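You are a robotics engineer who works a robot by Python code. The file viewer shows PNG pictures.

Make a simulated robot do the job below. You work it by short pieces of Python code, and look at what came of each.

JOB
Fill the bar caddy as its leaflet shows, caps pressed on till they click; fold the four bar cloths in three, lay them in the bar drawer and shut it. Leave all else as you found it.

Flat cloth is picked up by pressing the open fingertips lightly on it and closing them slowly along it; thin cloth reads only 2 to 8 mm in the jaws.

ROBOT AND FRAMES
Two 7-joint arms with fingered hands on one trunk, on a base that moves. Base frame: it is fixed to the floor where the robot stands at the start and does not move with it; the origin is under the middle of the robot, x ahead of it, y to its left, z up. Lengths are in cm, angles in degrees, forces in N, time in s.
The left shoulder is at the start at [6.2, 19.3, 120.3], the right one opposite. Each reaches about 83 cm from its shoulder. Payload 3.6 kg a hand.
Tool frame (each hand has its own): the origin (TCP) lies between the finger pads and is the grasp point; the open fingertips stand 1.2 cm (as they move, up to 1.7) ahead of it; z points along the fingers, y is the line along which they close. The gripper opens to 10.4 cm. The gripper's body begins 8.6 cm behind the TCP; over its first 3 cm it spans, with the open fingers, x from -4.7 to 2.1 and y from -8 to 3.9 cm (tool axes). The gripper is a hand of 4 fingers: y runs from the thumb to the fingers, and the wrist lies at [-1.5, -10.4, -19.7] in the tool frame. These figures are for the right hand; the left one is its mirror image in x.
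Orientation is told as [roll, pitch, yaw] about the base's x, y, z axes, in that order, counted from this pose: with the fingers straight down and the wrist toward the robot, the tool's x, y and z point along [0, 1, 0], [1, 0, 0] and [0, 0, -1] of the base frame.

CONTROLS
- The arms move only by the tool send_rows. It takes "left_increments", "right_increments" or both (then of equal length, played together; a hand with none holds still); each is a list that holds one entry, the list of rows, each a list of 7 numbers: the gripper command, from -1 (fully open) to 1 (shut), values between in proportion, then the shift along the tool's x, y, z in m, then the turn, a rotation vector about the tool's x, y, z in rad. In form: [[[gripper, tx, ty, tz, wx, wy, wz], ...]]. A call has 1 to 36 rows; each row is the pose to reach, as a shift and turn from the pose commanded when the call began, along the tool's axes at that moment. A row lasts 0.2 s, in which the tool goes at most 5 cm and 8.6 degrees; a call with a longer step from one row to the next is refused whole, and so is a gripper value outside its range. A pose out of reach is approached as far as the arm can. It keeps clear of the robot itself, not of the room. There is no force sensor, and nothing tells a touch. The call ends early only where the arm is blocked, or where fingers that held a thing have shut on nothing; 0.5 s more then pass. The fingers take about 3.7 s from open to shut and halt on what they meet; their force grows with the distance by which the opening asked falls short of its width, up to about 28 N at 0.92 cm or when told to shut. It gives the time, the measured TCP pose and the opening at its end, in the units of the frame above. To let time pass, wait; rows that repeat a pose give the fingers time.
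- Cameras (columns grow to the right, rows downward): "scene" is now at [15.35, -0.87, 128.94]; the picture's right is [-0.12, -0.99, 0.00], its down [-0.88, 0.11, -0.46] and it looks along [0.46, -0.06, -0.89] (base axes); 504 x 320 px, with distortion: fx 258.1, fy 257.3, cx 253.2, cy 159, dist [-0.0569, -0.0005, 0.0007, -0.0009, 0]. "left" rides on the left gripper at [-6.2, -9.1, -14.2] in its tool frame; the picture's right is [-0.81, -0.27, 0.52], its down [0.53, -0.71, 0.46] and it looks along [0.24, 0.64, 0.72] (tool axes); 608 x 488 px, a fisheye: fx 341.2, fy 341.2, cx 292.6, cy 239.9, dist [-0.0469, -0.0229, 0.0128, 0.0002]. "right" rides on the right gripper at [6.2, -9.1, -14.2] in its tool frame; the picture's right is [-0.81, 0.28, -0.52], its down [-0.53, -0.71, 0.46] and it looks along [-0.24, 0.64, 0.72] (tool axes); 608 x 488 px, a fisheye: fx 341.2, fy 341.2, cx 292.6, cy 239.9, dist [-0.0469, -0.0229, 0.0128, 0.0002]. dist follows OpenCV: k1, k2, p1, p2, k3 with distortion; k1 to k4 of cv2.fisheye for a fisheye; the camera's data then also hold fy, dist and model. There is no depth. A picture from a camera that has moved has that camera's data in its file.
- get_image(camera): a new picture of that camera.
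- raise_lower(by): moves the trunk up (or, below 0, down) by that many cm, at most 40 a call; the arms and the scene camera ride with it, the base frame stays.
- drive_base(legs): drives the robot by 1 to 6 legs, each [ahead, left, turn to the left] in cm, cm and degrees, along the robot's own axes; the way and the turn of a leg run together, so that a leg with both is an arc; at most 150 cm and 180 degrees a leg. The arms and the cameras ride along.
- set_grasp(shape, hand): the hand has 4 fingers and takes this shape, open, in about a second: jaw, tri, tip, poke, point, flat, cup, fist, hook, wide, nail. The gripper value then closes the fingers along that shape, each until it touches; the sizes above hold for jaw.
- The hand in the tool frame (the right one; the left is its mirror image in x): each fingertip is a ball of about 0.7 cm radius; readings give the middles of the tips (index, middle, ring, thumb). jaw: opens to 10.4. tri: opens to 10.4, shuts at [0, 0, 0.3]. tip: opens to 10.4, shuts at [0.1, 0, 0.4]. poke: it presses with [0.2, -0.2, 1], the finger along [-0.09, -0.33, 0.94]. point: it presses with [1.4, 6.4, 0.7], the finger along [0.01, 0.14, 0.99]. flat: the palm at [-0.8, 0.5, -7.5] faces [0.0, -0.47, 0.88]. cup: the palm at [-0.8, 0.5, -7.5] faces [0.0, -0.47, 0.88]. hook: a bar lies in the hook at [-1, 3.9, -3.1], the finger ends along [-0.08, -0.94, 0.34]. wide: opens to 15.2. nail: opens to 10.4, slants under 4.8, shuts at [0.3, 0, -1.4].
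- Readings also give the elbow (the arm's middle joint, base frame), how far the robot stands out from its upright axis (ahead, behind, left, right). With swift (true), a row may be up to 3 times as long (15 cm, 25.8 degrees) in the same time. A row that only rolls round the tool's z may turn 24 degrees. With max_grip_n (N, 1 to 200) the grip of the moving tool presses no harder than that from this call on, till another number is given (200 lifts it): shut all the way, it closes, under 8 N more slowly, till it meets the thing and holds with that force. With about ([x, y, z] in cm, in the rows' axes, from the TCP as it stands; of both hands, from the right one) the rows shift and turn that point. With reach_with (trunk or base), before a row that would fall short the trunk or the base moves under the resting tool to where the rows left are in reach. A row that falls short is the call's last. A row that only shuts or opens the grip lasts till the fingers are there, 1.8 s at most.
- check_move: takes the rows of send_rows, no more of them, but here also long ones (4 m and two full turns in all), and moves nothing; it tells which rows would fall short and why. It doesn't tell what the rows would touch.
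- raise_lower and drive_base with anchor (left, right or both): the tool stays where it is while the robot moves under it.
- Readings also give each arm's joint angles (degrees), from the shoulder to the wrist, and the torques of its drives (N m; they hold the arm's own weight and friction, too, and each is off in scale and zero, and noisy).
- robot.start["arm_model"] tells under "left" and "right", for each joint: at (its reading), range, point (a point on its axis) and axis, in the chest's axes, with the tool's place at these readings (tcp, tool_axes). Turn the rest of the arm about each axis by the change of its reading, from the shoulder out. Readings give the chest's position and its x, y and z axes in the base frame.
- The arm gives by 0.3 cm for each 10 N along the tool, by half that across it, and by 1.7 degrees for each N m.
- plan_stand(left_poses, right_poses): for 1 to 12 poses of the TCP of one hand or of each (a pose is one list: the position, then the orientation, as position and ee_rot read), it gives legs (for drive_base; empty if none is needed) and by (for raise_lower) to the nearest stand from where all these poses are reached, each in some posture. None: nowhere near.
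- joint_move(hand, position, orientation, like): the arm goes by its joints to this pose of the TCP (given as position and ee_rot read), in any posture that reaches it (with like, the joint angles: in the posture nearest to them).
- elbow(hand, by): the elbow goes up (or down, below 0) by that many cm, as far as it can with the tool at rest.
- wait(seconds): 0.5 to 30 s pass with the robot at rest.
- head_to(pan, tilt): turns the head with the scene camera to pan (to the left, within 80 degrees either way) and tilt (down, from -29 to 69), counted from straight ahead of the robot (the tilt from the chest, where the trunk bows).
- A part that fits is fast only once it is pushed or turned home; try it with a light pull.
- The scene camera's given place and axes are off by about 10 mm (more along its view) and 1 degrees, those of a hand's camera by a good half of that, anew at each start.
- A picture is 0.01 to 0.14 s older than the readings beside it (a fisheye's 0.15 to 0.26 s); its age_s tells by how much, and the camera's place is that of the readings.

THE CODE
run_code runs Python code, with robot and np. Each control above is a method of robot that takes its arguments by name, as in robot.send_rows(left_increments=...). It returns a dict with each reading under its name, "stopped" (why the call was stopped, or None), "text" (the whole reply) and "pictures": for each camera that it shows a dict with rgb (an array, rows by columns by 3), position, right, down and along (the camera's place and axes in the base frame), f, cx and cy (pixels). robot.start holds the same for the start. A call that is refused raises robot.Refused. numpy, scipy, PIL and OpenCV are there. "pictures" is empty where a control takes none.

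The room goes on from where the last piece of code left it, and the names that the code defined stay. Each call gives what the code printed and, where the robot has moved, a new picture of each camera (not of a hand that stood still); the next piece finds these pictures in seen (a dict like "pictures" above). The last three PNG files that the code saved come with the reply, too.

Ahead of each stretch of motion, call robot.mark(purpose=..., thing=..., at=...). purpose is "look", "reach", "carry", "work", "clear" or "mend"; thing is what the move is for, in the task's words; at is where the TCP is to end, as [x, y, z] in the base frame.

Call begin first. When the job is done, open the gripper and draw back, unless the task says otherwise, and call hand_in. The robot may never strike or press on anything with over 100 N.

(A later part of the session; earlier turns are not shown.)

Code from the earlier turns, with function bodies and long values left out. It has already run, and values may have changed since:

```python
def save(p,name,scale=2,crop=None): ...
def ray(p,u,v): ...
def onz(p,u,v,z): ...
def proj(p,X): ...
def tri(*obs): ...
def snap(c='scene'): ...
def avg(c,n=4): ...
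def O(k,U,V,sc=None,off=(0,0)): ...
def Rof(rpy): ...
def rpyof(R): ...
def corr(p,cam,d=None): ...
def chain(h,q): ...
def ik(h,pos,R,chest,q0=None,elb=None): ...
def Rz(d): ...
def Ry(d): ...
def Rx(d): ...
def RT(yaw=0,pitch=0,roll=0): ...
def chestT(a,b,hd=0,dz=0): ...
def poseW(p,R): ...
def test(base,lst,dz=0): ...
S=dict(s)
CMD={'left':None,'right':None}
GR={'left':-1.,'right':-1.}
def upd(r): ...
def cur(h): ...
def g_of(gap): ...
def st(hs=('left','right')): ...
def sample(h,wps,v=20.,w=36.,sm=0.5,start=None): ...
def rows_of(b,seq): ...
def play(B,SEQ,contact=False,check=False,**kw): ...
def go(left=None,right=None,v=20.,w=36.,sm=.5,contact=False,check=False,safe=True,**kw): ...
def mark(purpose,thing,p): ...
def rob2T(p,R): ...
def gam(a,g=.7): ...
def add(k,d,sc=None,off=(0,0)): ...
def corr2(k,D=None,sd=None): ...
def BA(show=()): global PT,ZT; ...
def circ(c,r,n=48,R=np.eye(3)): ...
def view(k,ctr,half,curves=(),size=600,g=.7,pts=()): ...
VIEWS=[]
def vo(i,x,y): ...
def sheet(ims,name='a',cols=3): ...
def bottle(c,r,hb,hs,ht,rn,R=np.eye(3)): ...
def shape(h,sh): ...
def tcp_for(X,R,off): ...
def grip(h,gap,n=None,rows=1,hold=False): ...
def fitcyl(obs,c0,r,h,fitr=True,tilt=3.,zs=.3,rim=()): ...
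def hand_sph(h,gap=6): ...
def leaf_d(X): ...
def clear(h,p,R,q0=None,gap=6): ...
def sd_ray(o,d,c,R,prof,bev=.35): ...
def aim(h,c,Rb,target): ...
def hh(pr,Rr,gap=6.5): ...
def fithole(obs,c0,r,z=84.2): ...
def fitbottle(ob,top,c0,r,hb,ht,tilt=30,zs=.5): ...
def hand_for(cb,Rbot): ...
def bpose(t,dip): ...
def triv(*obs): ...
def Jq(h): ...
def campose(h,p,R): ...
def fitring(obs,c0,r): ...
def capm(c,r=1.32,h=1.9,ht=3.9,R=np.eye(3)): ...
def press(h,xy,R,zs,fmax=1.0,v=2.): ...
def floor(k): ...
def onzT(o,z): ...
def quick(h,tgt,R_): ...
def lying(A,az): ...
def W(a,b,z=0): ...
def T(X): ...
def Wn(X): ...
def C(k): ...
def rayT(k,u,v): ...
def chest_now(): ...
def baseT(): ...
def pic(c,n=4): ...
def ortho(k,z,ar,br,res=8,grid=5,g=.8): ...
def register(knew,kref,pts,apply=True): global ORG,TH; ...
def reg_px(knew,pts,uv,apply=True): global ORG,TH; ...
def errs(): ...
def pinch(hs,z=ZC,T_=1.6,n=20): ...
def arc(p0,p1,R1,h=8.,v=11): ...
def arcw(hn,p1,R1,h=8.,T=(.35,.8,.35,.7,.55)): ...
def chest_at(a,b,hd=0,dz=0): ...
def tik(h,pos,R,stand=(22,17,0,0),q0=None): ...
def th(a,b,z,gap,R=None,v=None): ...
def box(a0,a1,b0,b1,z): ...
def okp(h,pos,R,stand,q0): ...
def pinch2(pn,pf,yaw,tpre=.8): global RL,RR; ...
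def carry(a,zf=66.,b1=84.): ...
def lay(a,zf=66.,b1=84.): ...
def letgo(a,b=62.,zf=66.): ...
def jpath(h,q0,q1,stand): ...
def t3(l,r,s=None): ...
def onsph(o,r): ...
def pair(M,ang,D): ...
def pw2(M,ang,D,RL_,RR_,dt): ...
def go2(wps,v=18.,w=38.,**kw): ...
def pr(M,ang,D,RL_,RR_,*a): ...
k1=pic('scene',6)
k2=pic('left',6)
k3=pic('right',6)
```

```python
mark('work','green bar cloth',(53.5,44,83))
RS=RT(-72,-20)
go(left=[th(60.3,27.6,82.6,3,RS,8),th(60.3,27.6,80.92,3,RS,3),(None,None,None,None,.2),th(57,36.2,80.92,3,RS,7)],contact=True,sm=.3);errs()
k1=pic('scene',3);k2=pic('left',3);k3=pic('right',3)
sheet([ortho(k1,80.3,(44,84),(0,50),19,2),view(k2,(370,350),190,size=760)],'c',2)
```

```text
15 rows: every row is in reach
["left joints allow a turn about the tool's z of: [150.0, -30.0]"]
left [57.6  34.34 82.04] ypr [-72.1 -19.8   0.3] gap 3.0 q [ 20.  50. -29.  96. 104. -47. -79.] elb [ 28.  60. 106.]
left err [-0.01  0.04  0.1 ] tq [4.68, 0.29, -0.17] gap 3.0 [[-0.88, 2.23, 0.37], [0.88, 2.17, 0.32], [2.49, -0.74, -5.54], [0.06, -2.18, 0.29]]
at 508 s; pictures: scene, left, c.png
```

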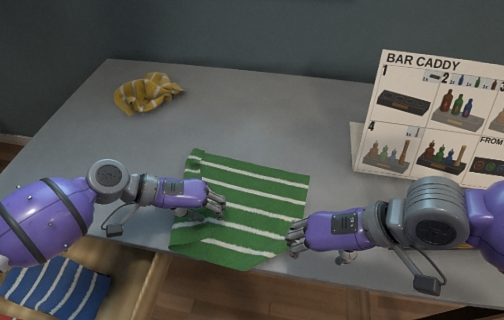

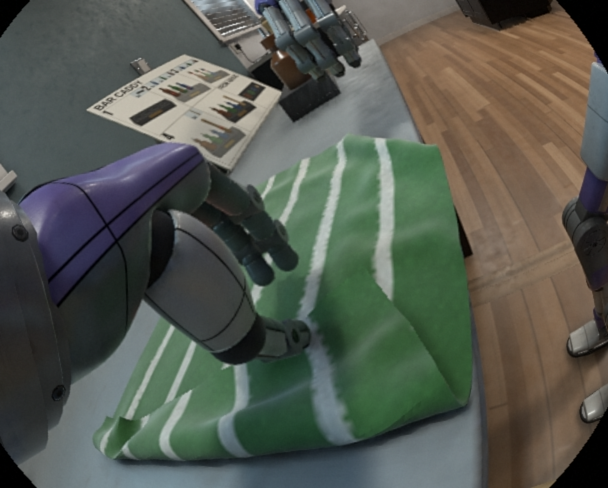

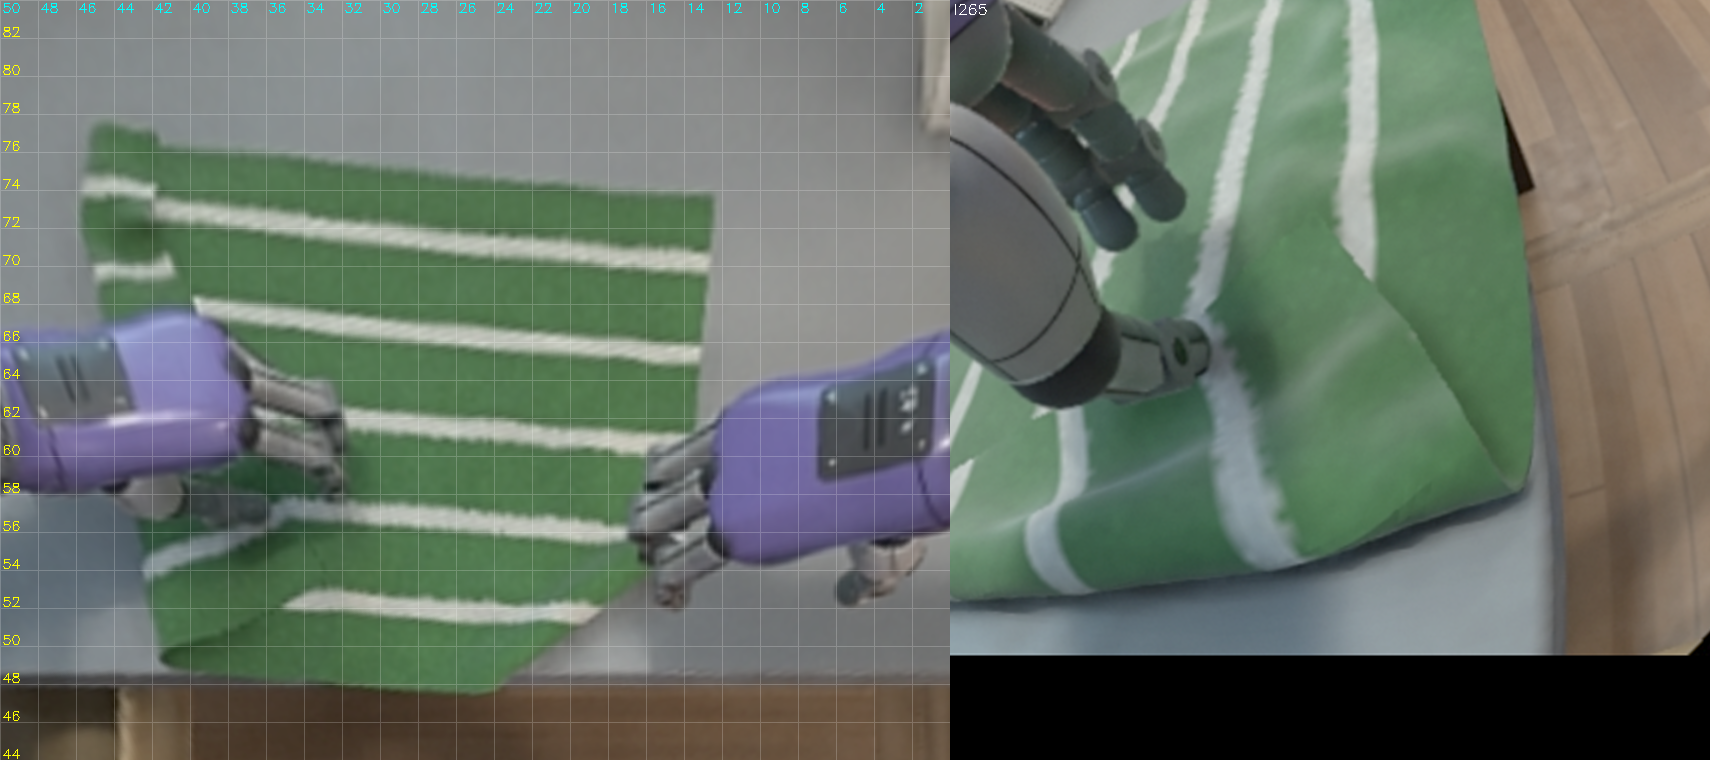

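```python
RR=RT(86,-1.2)
go(right=[((60.8,19.8,83.2),RR,6.7,14),((60.8,19.8,81.02),None,None,4),(None,None,None,None,.2)],contact=True,sm=.3)
go(left=[th(55.6,44.5,80.94,3,RS,7)],contact=True,sm=.3);errs()
k1=pic('scene',3);k2=pic('left',3)
sheet([ortho(k1,80.3,(44,84),(6,56),19,2),view(k2,(300,350),190,size=760)],'c',2)
```

```text
11 rows: every row is in reach
["right joints allow a turn about the tool's z of: [0.0, -140.0]"]
right off by [-0.01  0.09  0.24]
right [60.79 19.89 81.26] ypr [86.4 -0.7  0.1] gap 6.67 q [  79.   28. -100.   88.   86.  -33.  -33.] elb [ 49. -14. 113.]
8 rows: every row is in reach
["left joints allow a turn about the tool's z of: [130.0, -40.0]"]
left [56.13 42.61 82.07] ypr [-72.1 -19.9   0.2] gap 3.07 q [ 14.  56. -21.  89. 117. -55. -93.] elb [ 26.  62. 109.]
left err [-0.08  0.    0.11] tq [4.05, 0.39, -0.2] gap 3.07 [[-0.88, 2.23, 0.37], [0.88, 2.17, 0.32], [2.49, -0.74, -5.54], [0.06, -2.27, 0.28]]
right err [-0.02  0.08  0.27] tq [1.31, -0.23, 0.24] gap 6.96 [[0.63, 3.94, 0.44], [-1.11, 4.09, 0.31], [-2.83, 4.11, 0.11], [-0.03, -4.16, 0.42]]
at 513 s; pictures: scene, right, left, c.png
```

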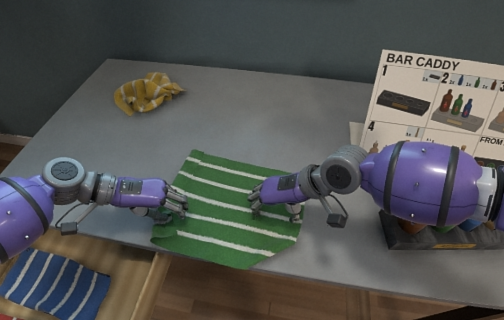

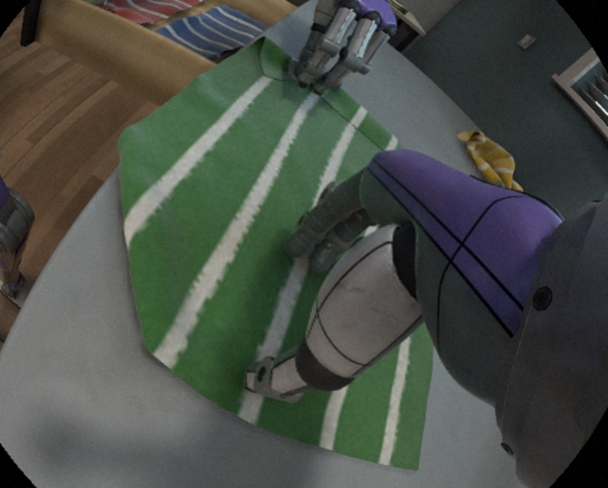

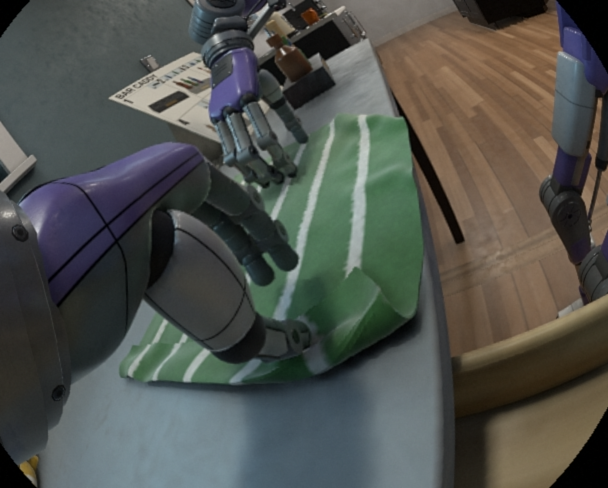

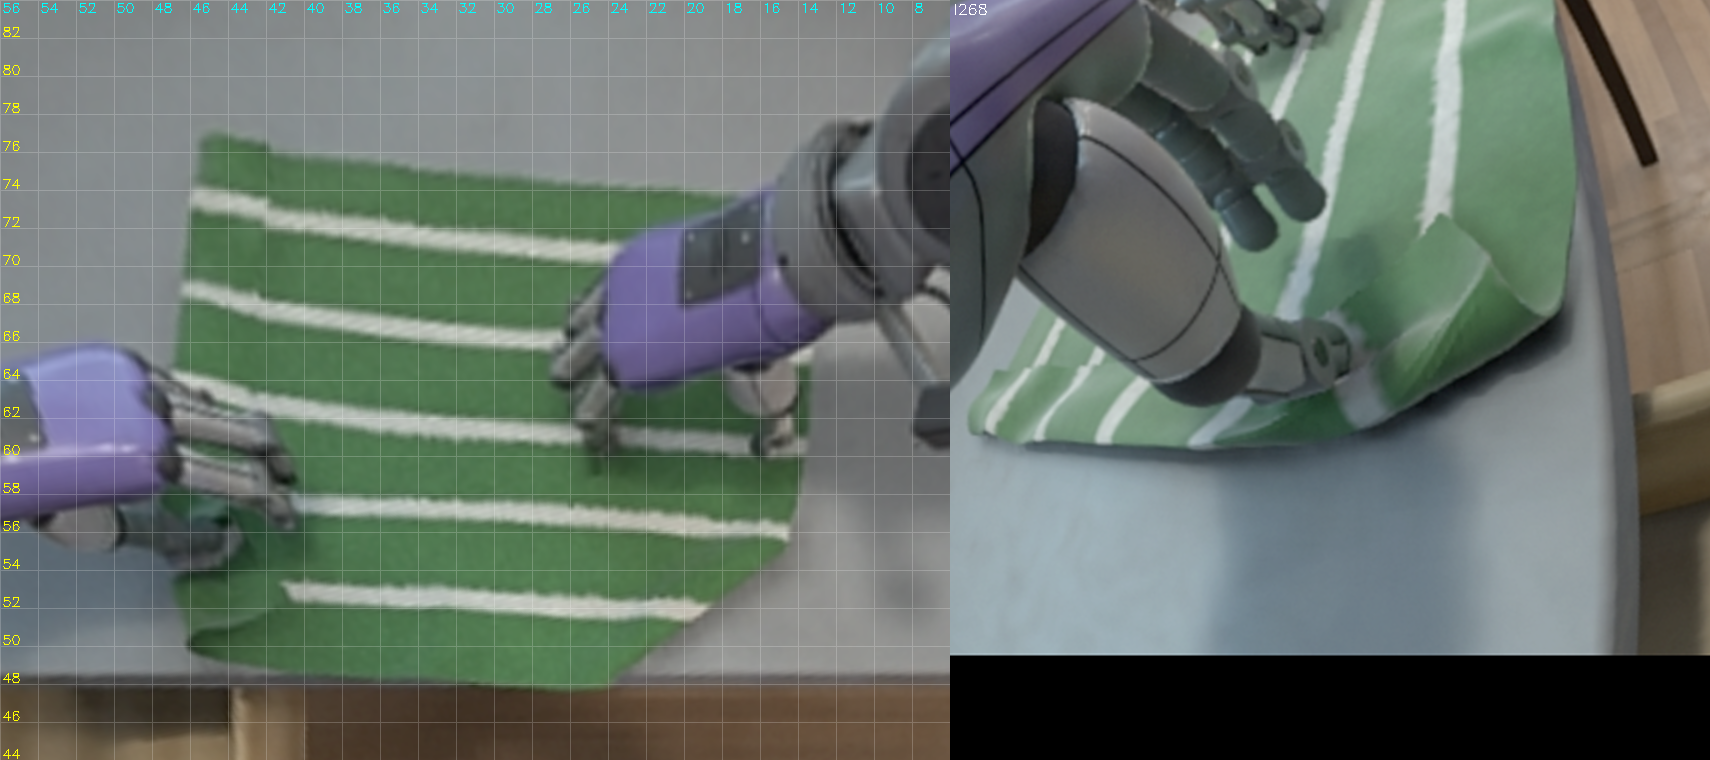

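```python
go(left=[th(55.2,51.2,80.97,3,RS,6),th(55.2,54,81.6,3,RS,6),th(56,55,84.5,3,RS,8)],sm=.3);errs()
k1=pic('scene',3);k2=pic('left',3);k3=pic('right',3)
sheet([ortho(k1,80.3,(44,84),(8,58),19,2),ortho(k2,80.3,(44,84),(8,58),19,2)],'c',2)
```

```text
12 rows: every row is in reach
["left joints allow a turn about the tool's z of: [100.0, -70.0]"]
left [56.59 53.08 85.62] ypr [-72.1 -19.8   0.2] gap 3.11 q [  16.   62.  -14.   75.  126.  -70. -101.] elb [ 27.  64. 112.]
right err [0.04 0.06 0.27] tq [1.71, -0.01, 0.29] gap 5.26 [[0.55, 3.18, 0.46], [-1.12, 3.31, 0.43], [-2.84, 2.68, 0.03], [-0.01, -3.71, 0.28]]
at 515 s; pictures: scene, right, left, c.png
```

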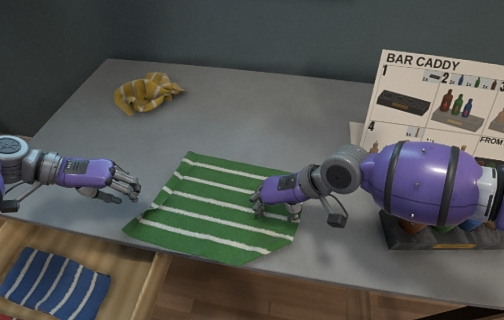

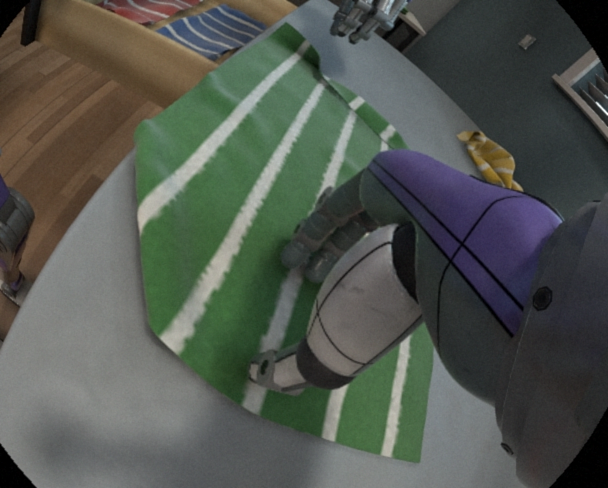

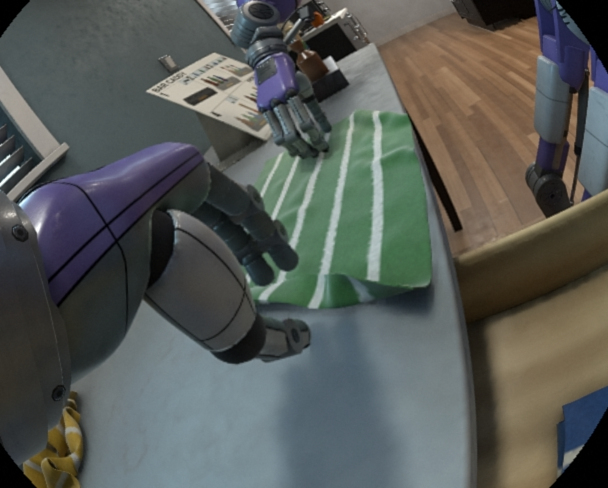

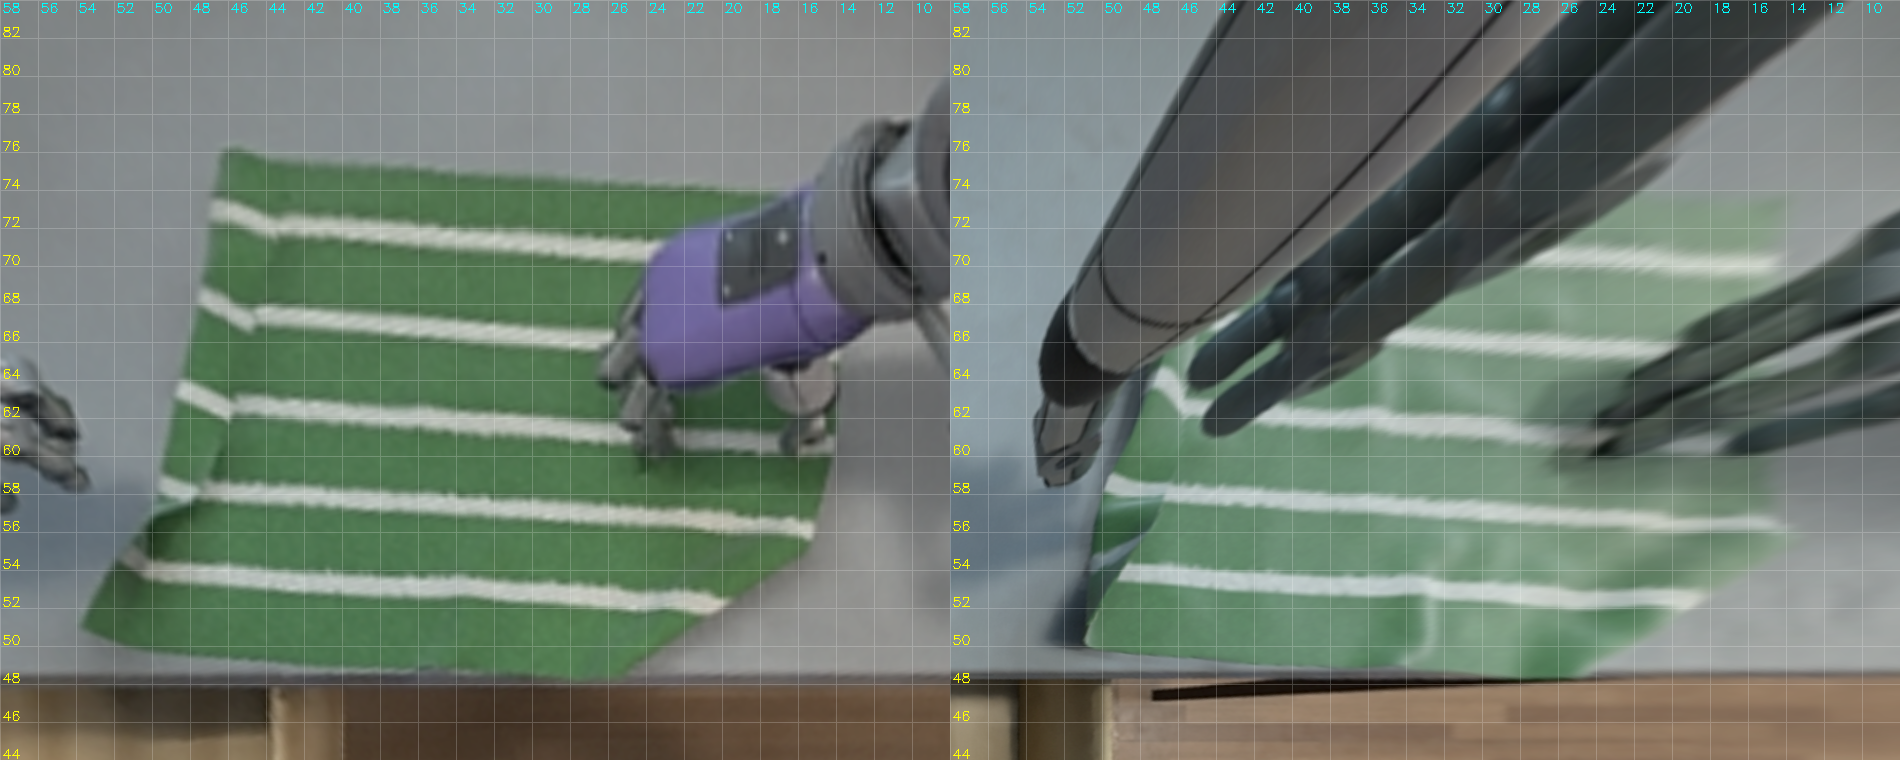

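```python
RS=RT(-82,-20)
go(left=[th(66,43,84,3,RS,16),th(67,42.6,81.8,3,RS,8),th(67.2,43.6,81.06,3,RS,4),th(68.0,49.3,81.06,3,RS,6),th(68.4,52.5,81.9,3,RS,6),th(68.6,53.5,84.5,3,RS,8)],sm=.25);errs()
k1=pic('scene',3);k2=pic('left',3);k3=pic('right',3)
sheet([ortho(k1,80.3,(44,84),(8,58),19,2),ortho(k2,80.3,(44,84),(8,58),19,2)],'c',2)
```

```text
19 rows: left hand would fall short: row 16, 17, 18 (row 16: the arm is stretched; short by 0.9 cm and 0.0 degrees; the last pose is in reach with the trunk moved by -10.0 cm; with reach_with the robot looks for a place from which the rows are in reach)
Traceback (most recent call last):
  File "code189", line 3, in <module>
    go(left=[th(66,43,84,3,RS,16),th(67,42.6,81.8,3,RS,8),th(67.2,43.6,81.06,3,RS,4),th(68.0,49.3,81.06,3,RS,6),th(68.4,52.5,81.9,3,RS,6),th(68.6,53.5,84.5,3,RS,8)],sm=.25);errs()
    ~~^^^^^^^^^^^^^^^^^^^^^^^^^^^^^^^^^^^^^^^^^^^^^^^^^^^^^^^^^^^^^^^^^^^^^^^^^^^^^^^^^^^^^^^^^^^^^^^^^^^^^^^^^^^^^^^^^^^^^^^^^^^^^^^^^^^^^^^^^^^^^^^^^^^^^^^^^^^^^^^^^^^^^^
  File "code12", line 67, in go
    if safe and not play(dict(B),dict(SEQ),check=True): raise RuntimeError('not in reach')
                                                        ^^^^^^^^^^^^^^^^^^^^^^^^^^^^^^^^^^
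RuntimeError: not in reach
at 515 s; pictures: scene
```

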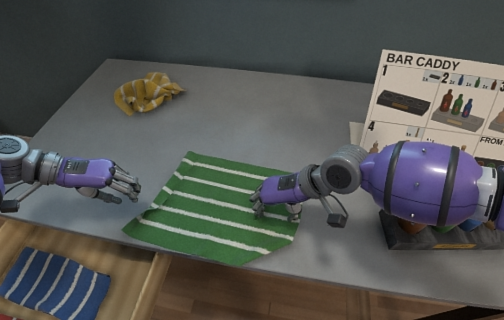

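```python
RS=RT(-55,-20)
go(left=[th(66,43,84,3,RS,16),th(67,42.6,81.8,3,RS,8),th(67.2,43.6,81.06,3,RS,4),th(68.0,49.3,81.06,3,RS,6),th(68.4,52.5,81.9,3,RS,6),th(68.6,53.5,84.5,3,RS,8)],sm=.25);errs()
k1=pic('scene',3);k2=pic('left',3);k3=pic('right',3)
sheet([ortho(k1,80.3,(44,84),(8,58),19,2),ortho(k2,80.3,(44,84),(8,58),19,2)],'c',2)
```

```text
19 rows: every row is in reach
["left joints allow a turn about the tool's z of: [40.0, -40.0]"]
left [69.73 51.86 85.47] ypr [-55.  -19.9  -0.4] gap 3.11 q [ 39.  50. -24.  60. 115. -61. -87.] elb [ 35.  60. 109.]
right err [0.03 0.05 0.27] tq [1.79, 0.01, 0.33] gap 5.25 [[0.55, 3.18, 0.46], [-1.12, 3.31, 0.43], [-2.84, 2.68, 0.03], [-0.01, -3.71, 0.28]]
at 520 s; pictures: scene, left, c.png
```

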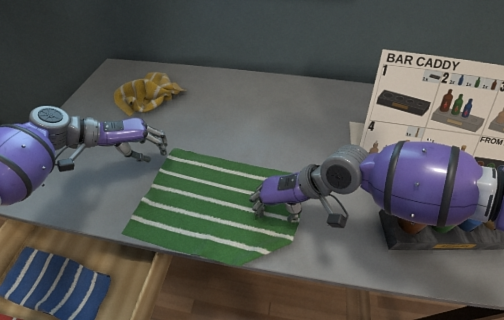

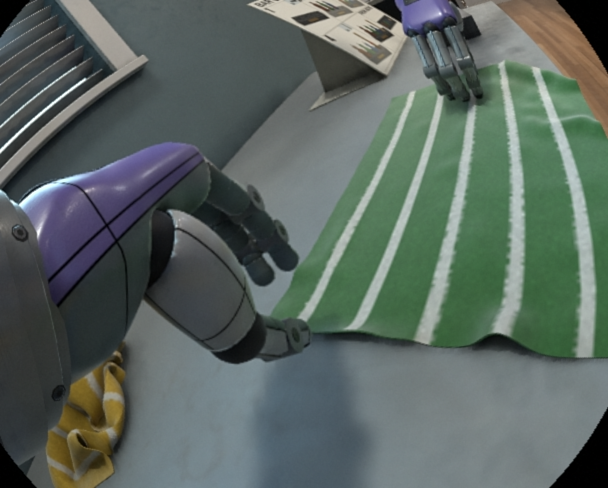

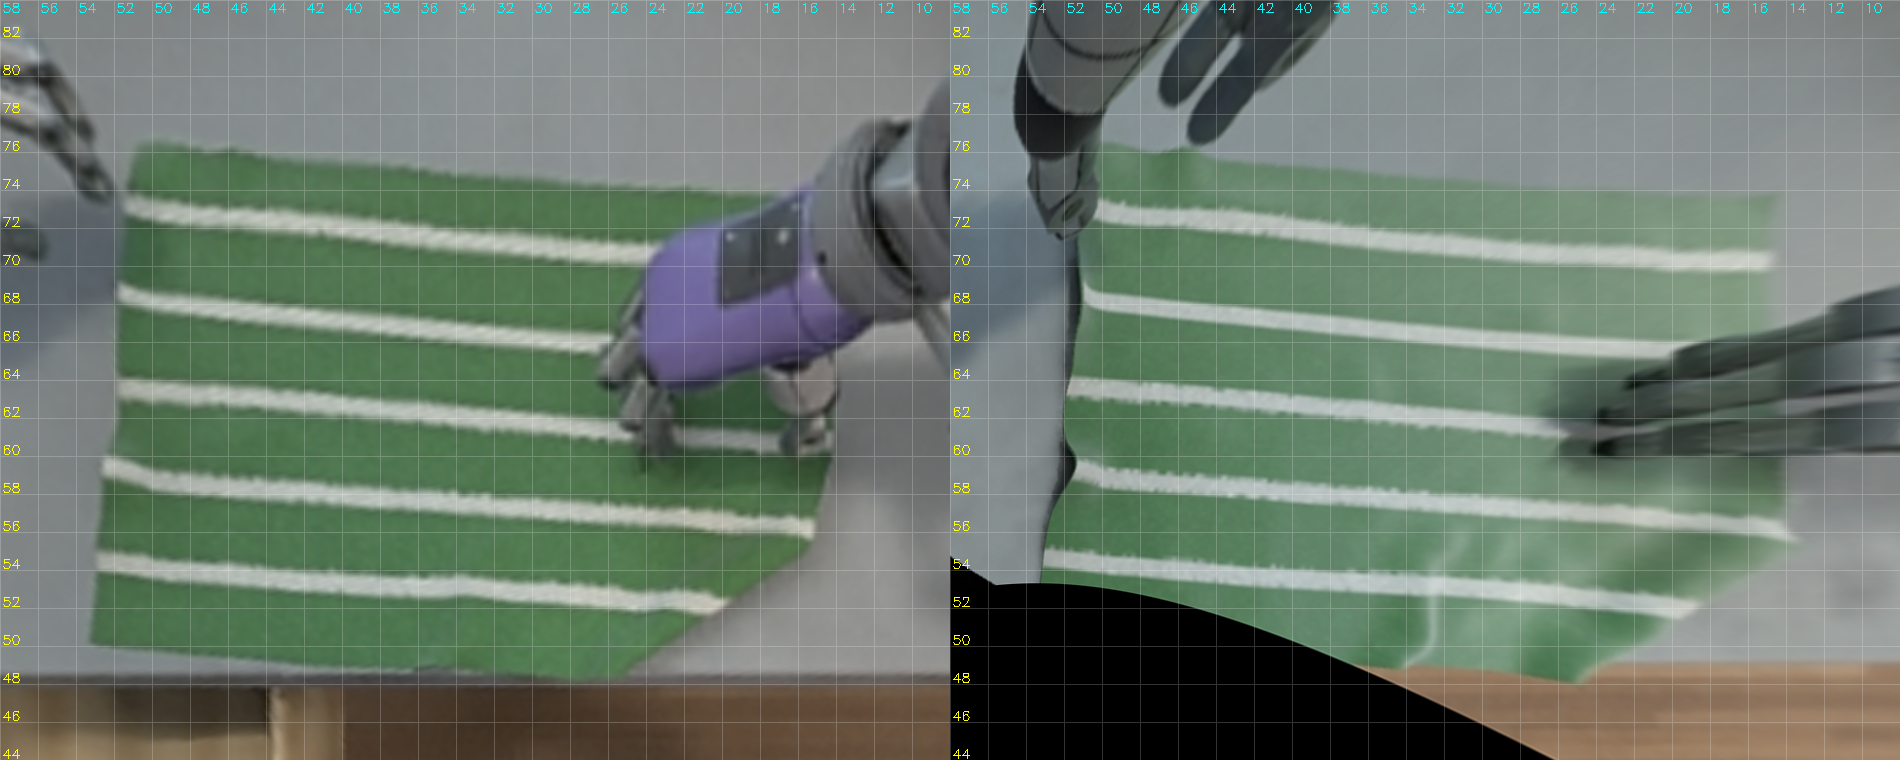

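```python
mark('work','green bar cloth',(50.6,16.5,81.1))
go(right=[((50.6,16.5,81.08),RT(81,-1.2),None,7)],left=[((73,28,87),RT(-85,-1.2),6.7,14)],contact=True,sm=.4);errs();CMD['left']=None
k1=pic('scene',3);k2=pic('left',3);k3=pic('right',3)
sheet([ortho(k1,80.3,(36,76),(4,54),19,2),view(k3,(200,330),160,size=760)],'c',2)
```

```text
11 rows: every row is in reach
["left joints allow a turn about the tool's z of: [40.0, -210.0]", "right joints allow a turn about the tool's z of: [130.0, -220.0]"]
left [73.07 27.98 87.03] ypr [-84.9  -1.1   0.1] gap 6.53 q [ 64.  28. -50.  65.  85. -70. -67.] elb [ 47.  49. 109.]
right [50.71 16.49 81.27] ypr [81.3 -1.2 -0.2] gap 6.7 q [  70.   41. -100.  113.   50.  -34.   -1.] elb [ 44. -21. 112.]
left err [ 0.07 -0.02  0.03] tq [5.34, 0.64, 0.16] gap 6.53 [[-0.91, 4.03, 0.44], [0.9, 3.99, 0.35], [2.49, -0.74, -5.54], [-0.08, -4.16, 0.23]]
right err [ 0.11 -0.01  0.19] tq [3.03, 0.29, 0.49] gap 6.7 [[0.63, 4.03, 0.33], [-1.14, 4.15, 0.41], [-2.79, 4.12, -0.01], [-0.09, -4.29, 0.44]]
at 522 s; pictures: scene, right, left, c.png
```

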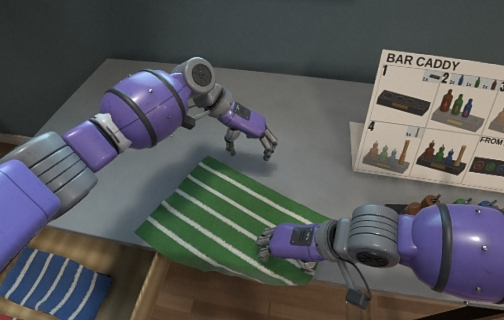

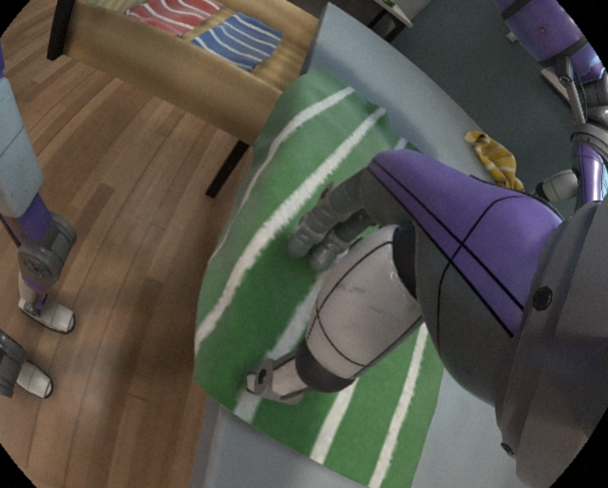

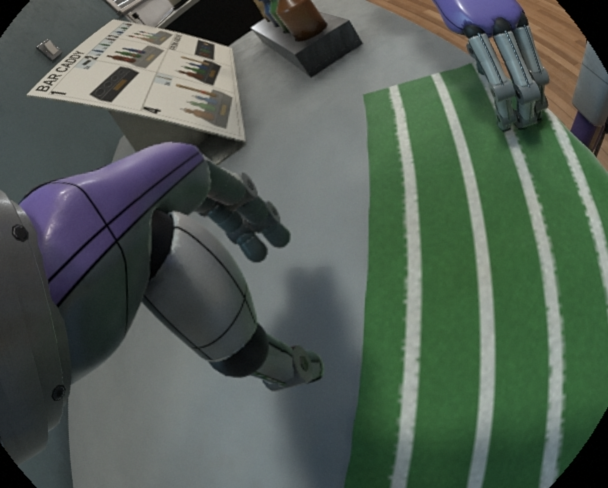

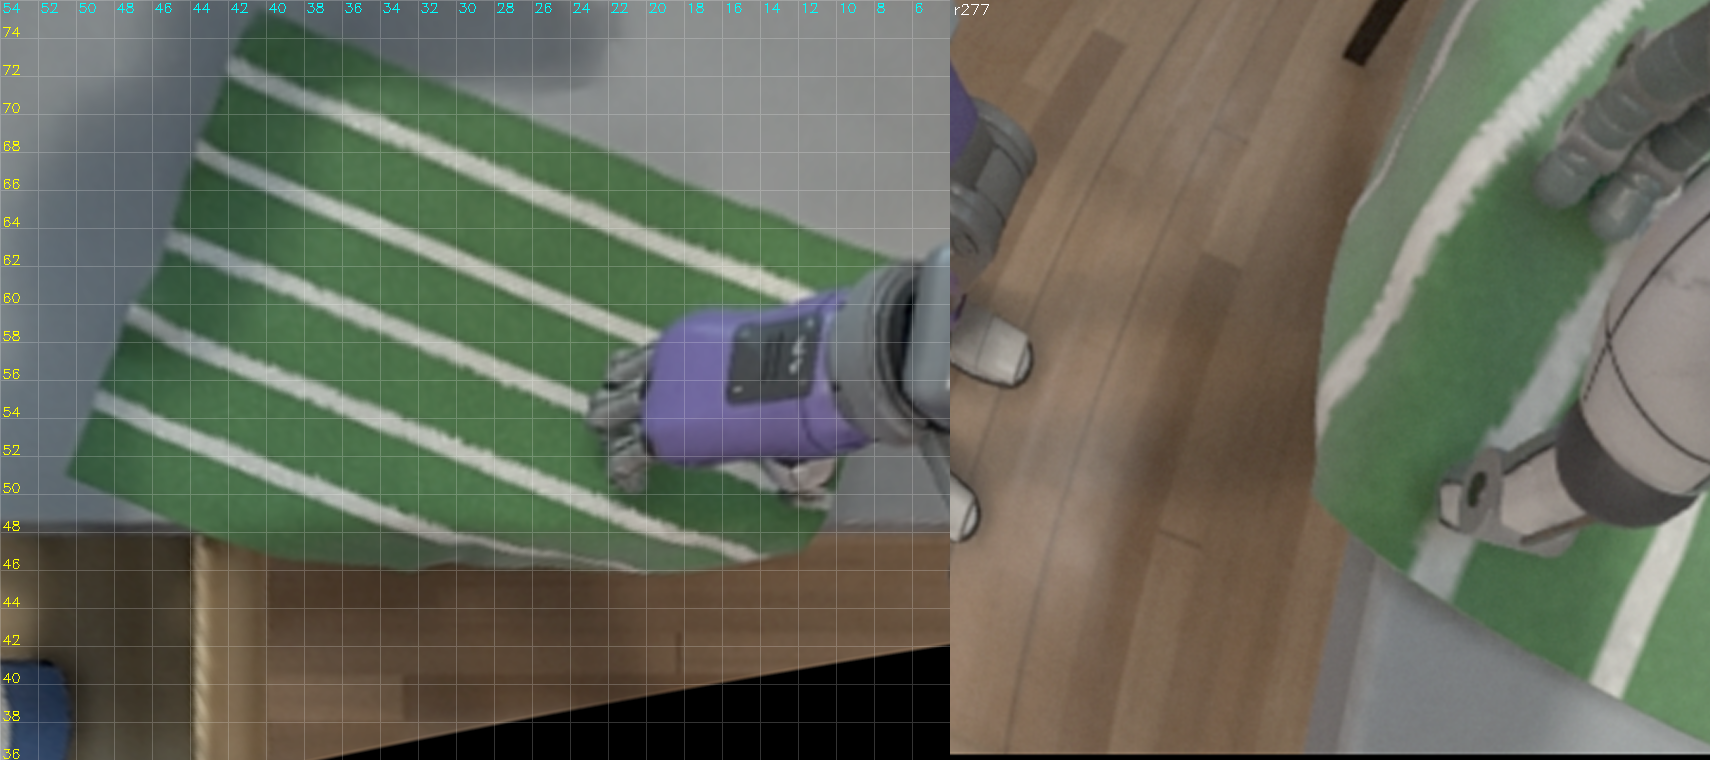

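```python
RL=RT(-104,-.9)
go2([(((72.5,27,87),None),((50.6,16.3,84.5),None),.4),(((63,19,85),RT(-100,-.9),8.5),((42,6,84),RT(60,-25))),(((60.5,16.5,82.3),RL),((40,3,82),RT(50,-40)))],v=18,sm=.3)
go(left=[((60.5,16.5,81.0),None,None,3),(None,None,None,None,.2),((56.3,16.5,81.0),RT(-106,-.9),None,5)],contact=True,sm=.3);errs()
k1=pic('scene',3);k2=pic('left',3);k3=pic('right',3)
sheet([ortho(k1,80.3,(36,76),(4,54),19,2),view(k3,(47,18,74),150,size=760)],'c',2)
```

```text
11 rows: every row is in reach
STOPPED: stopped in row 2 (right hand): the held thing left the tool; the commanded pose is now the measured one
["left joints allow a turn about the tool's z of: [40.0, -210.0]", "right joints allow a turn about the tool's z of: [130.0, -220.0]", 'stopped in row 2 (right hand): the held thing left the tool; the commanded pose is now the measured one']
left [72.78 27.57 86.99] ypr [-84.9  -1.2   0.2] gap 6.54 q [ 64.  28. -50.  66.  85. -70. -66.] elb [ 46.  49. 109.]
right [50.62 16.4  82.6 ] ypr [81.3 -1.3 -0.1] gap 6.5 q [ 71.  42. -99. 115.  51. -35.  -1.] elb [ 44. -21. 112.]
37 rows: every row is in reach
["left joints allow a turn about the tool's z of: [130.0, -150.0]"]
["left joints allow a turn about the tool's z of: [140.0, -110.0]"]
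left off by [ 0.06 -0.11  0.24]
left [56.36 16.39 81.24] ypr [-105.8   -0.7    0. ] gap 8.68 q [ 51.  26. -62.  91.  75. -66. -60.] elb [ 42.  48. 104.]
left err [ 0.06 -0.11  0.24] tq [4.0, 0.5, -0.21] gap 8.68 [[-0.94, 4.84, 0.36], [0.89, 4.87, 0.39], [2.49, -0.74, -5.54], [-0.13, -4.93, 0.41]]
at 532 s; pictures: scene, right, left, c.png
```

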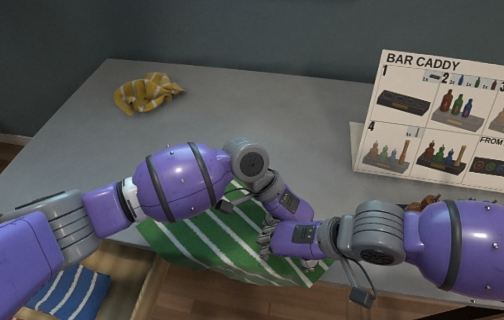

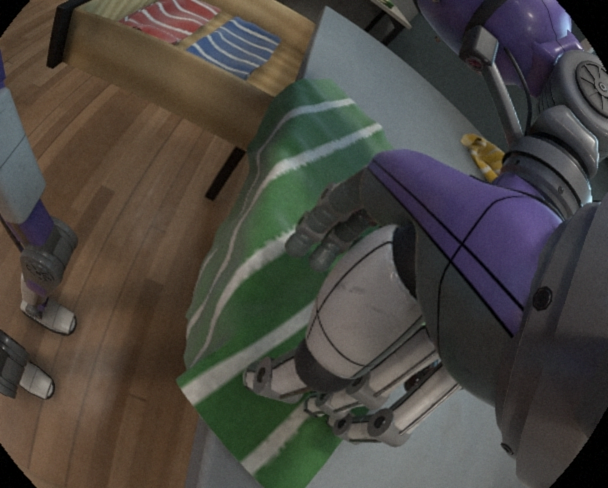

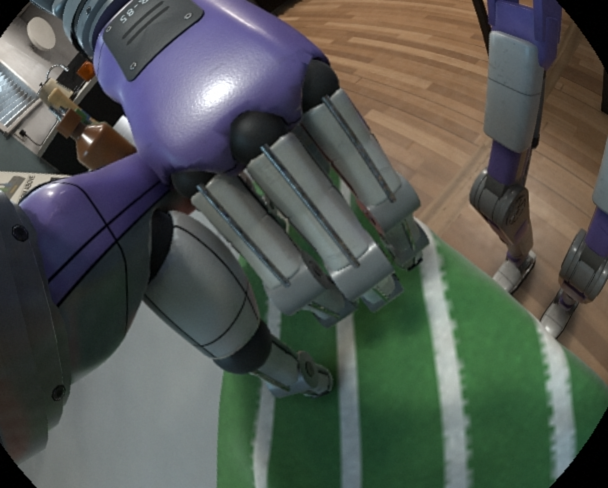

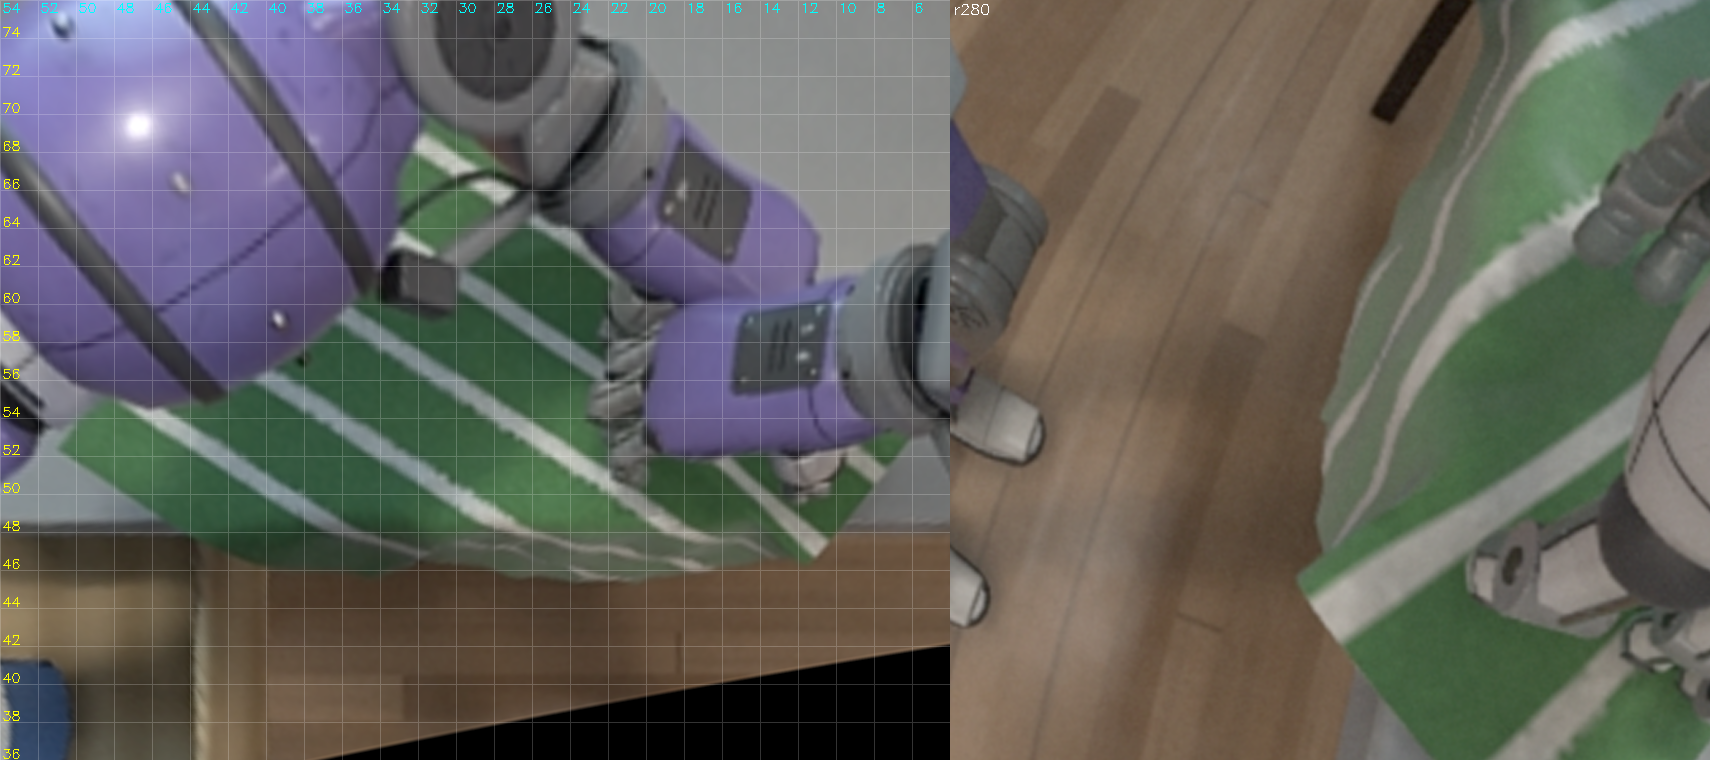

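```python
_play=play
def play(B,SEQ,contact=False,check=False,**kw):
    ok=_play(B,SEQ,contact,check,**kw)
    if not check and not ok:
        for h in('left','right'): 
            g=S[h+'_finger_gap']
            if h in SEQ and g>1.3: GR[h]=g_of(g)
        st();raise RuntimeError('stopped')
    return ok
GR['right']=g_of(6.5)
mark('clear','green bar cloth',(42,4,84))
go(right=[((45,15.5,83),RT(78,-5),None,10),((42,5,83),RT(55,-35),None,14)],sm=.4)
k1=pic('scene',3);k3=pic('right',3)
sheet([ortho(k1,80.3,(36,76),(4,54),19,2),view(k3,(47,18,74),150,size=760)],'c',2)
```

```text
11 rows: every row is in reach
["right joints allow a turn about the tool's z of: [70.0, -210.0]"]
right [42.03  4.98 82.98] ypr [ 55.  -35.1   0.1] gap 6.52 q [-20.  58. -28. 117.  -5.  18.  24.] elb [ 16. -28. 111.]
at 534 s; pictures: scene, right, c.png
```

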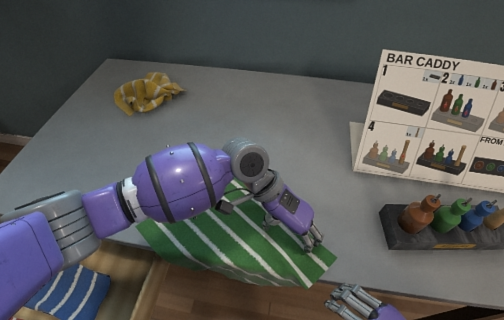

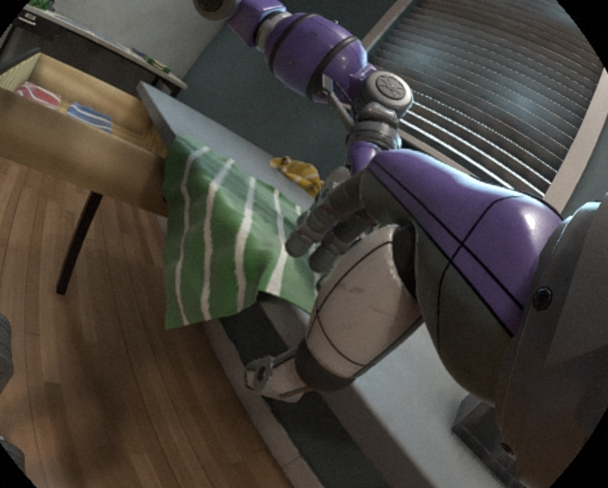

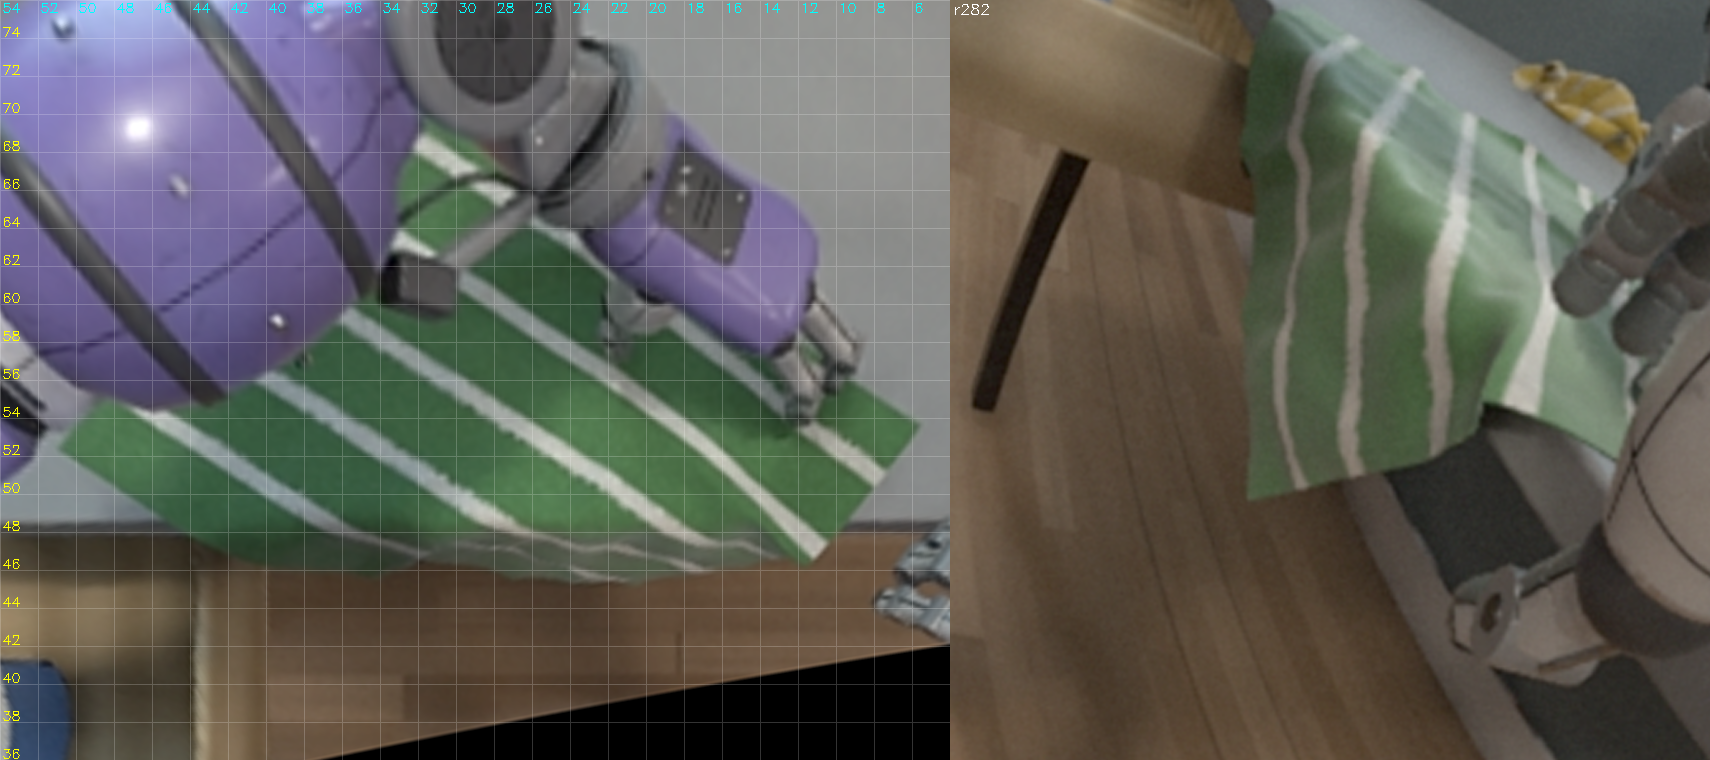

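```python
mark('work','green bar cloth',(73.2,18,81.05))
go(left=[((65,16.2,81.0),RT(-88,-.9),None,7),((72.5,17.0,81.0),RT(-73,-.9),None,7)],contact=True,sm=.4);errs()
k1=pic('scene',3);k2=pic('left',3)
sheet([ortho(k1,80.3,(42,82),(2,52),19,2),ortho(k2,80.3,(42,82),(2,52),19,2)],'c',2)
```

```text
14 rows: every row is in reach
["left joints allow a turn about the tool's z of: [30.0, -150.0]"]
left [72.5  16.92 81.11] ypr [-72.9  -1.   -0. ] gap 8.27 q [ 60.  15. -55.  62.  70. -55. -48.] elb [ 46.  42. 106.]
left err [-0.   -0.08  0.11] tq [4.42, 0.05, 0.18] gap 8.27 [[-0.94, 4.84, 0.36], [0.91, 4.86, 0.24], [2.49, -0.74, -5.54], [0.03, -5.04, 0.34]]
at 538 s; pictures: scene, left, c.png
```

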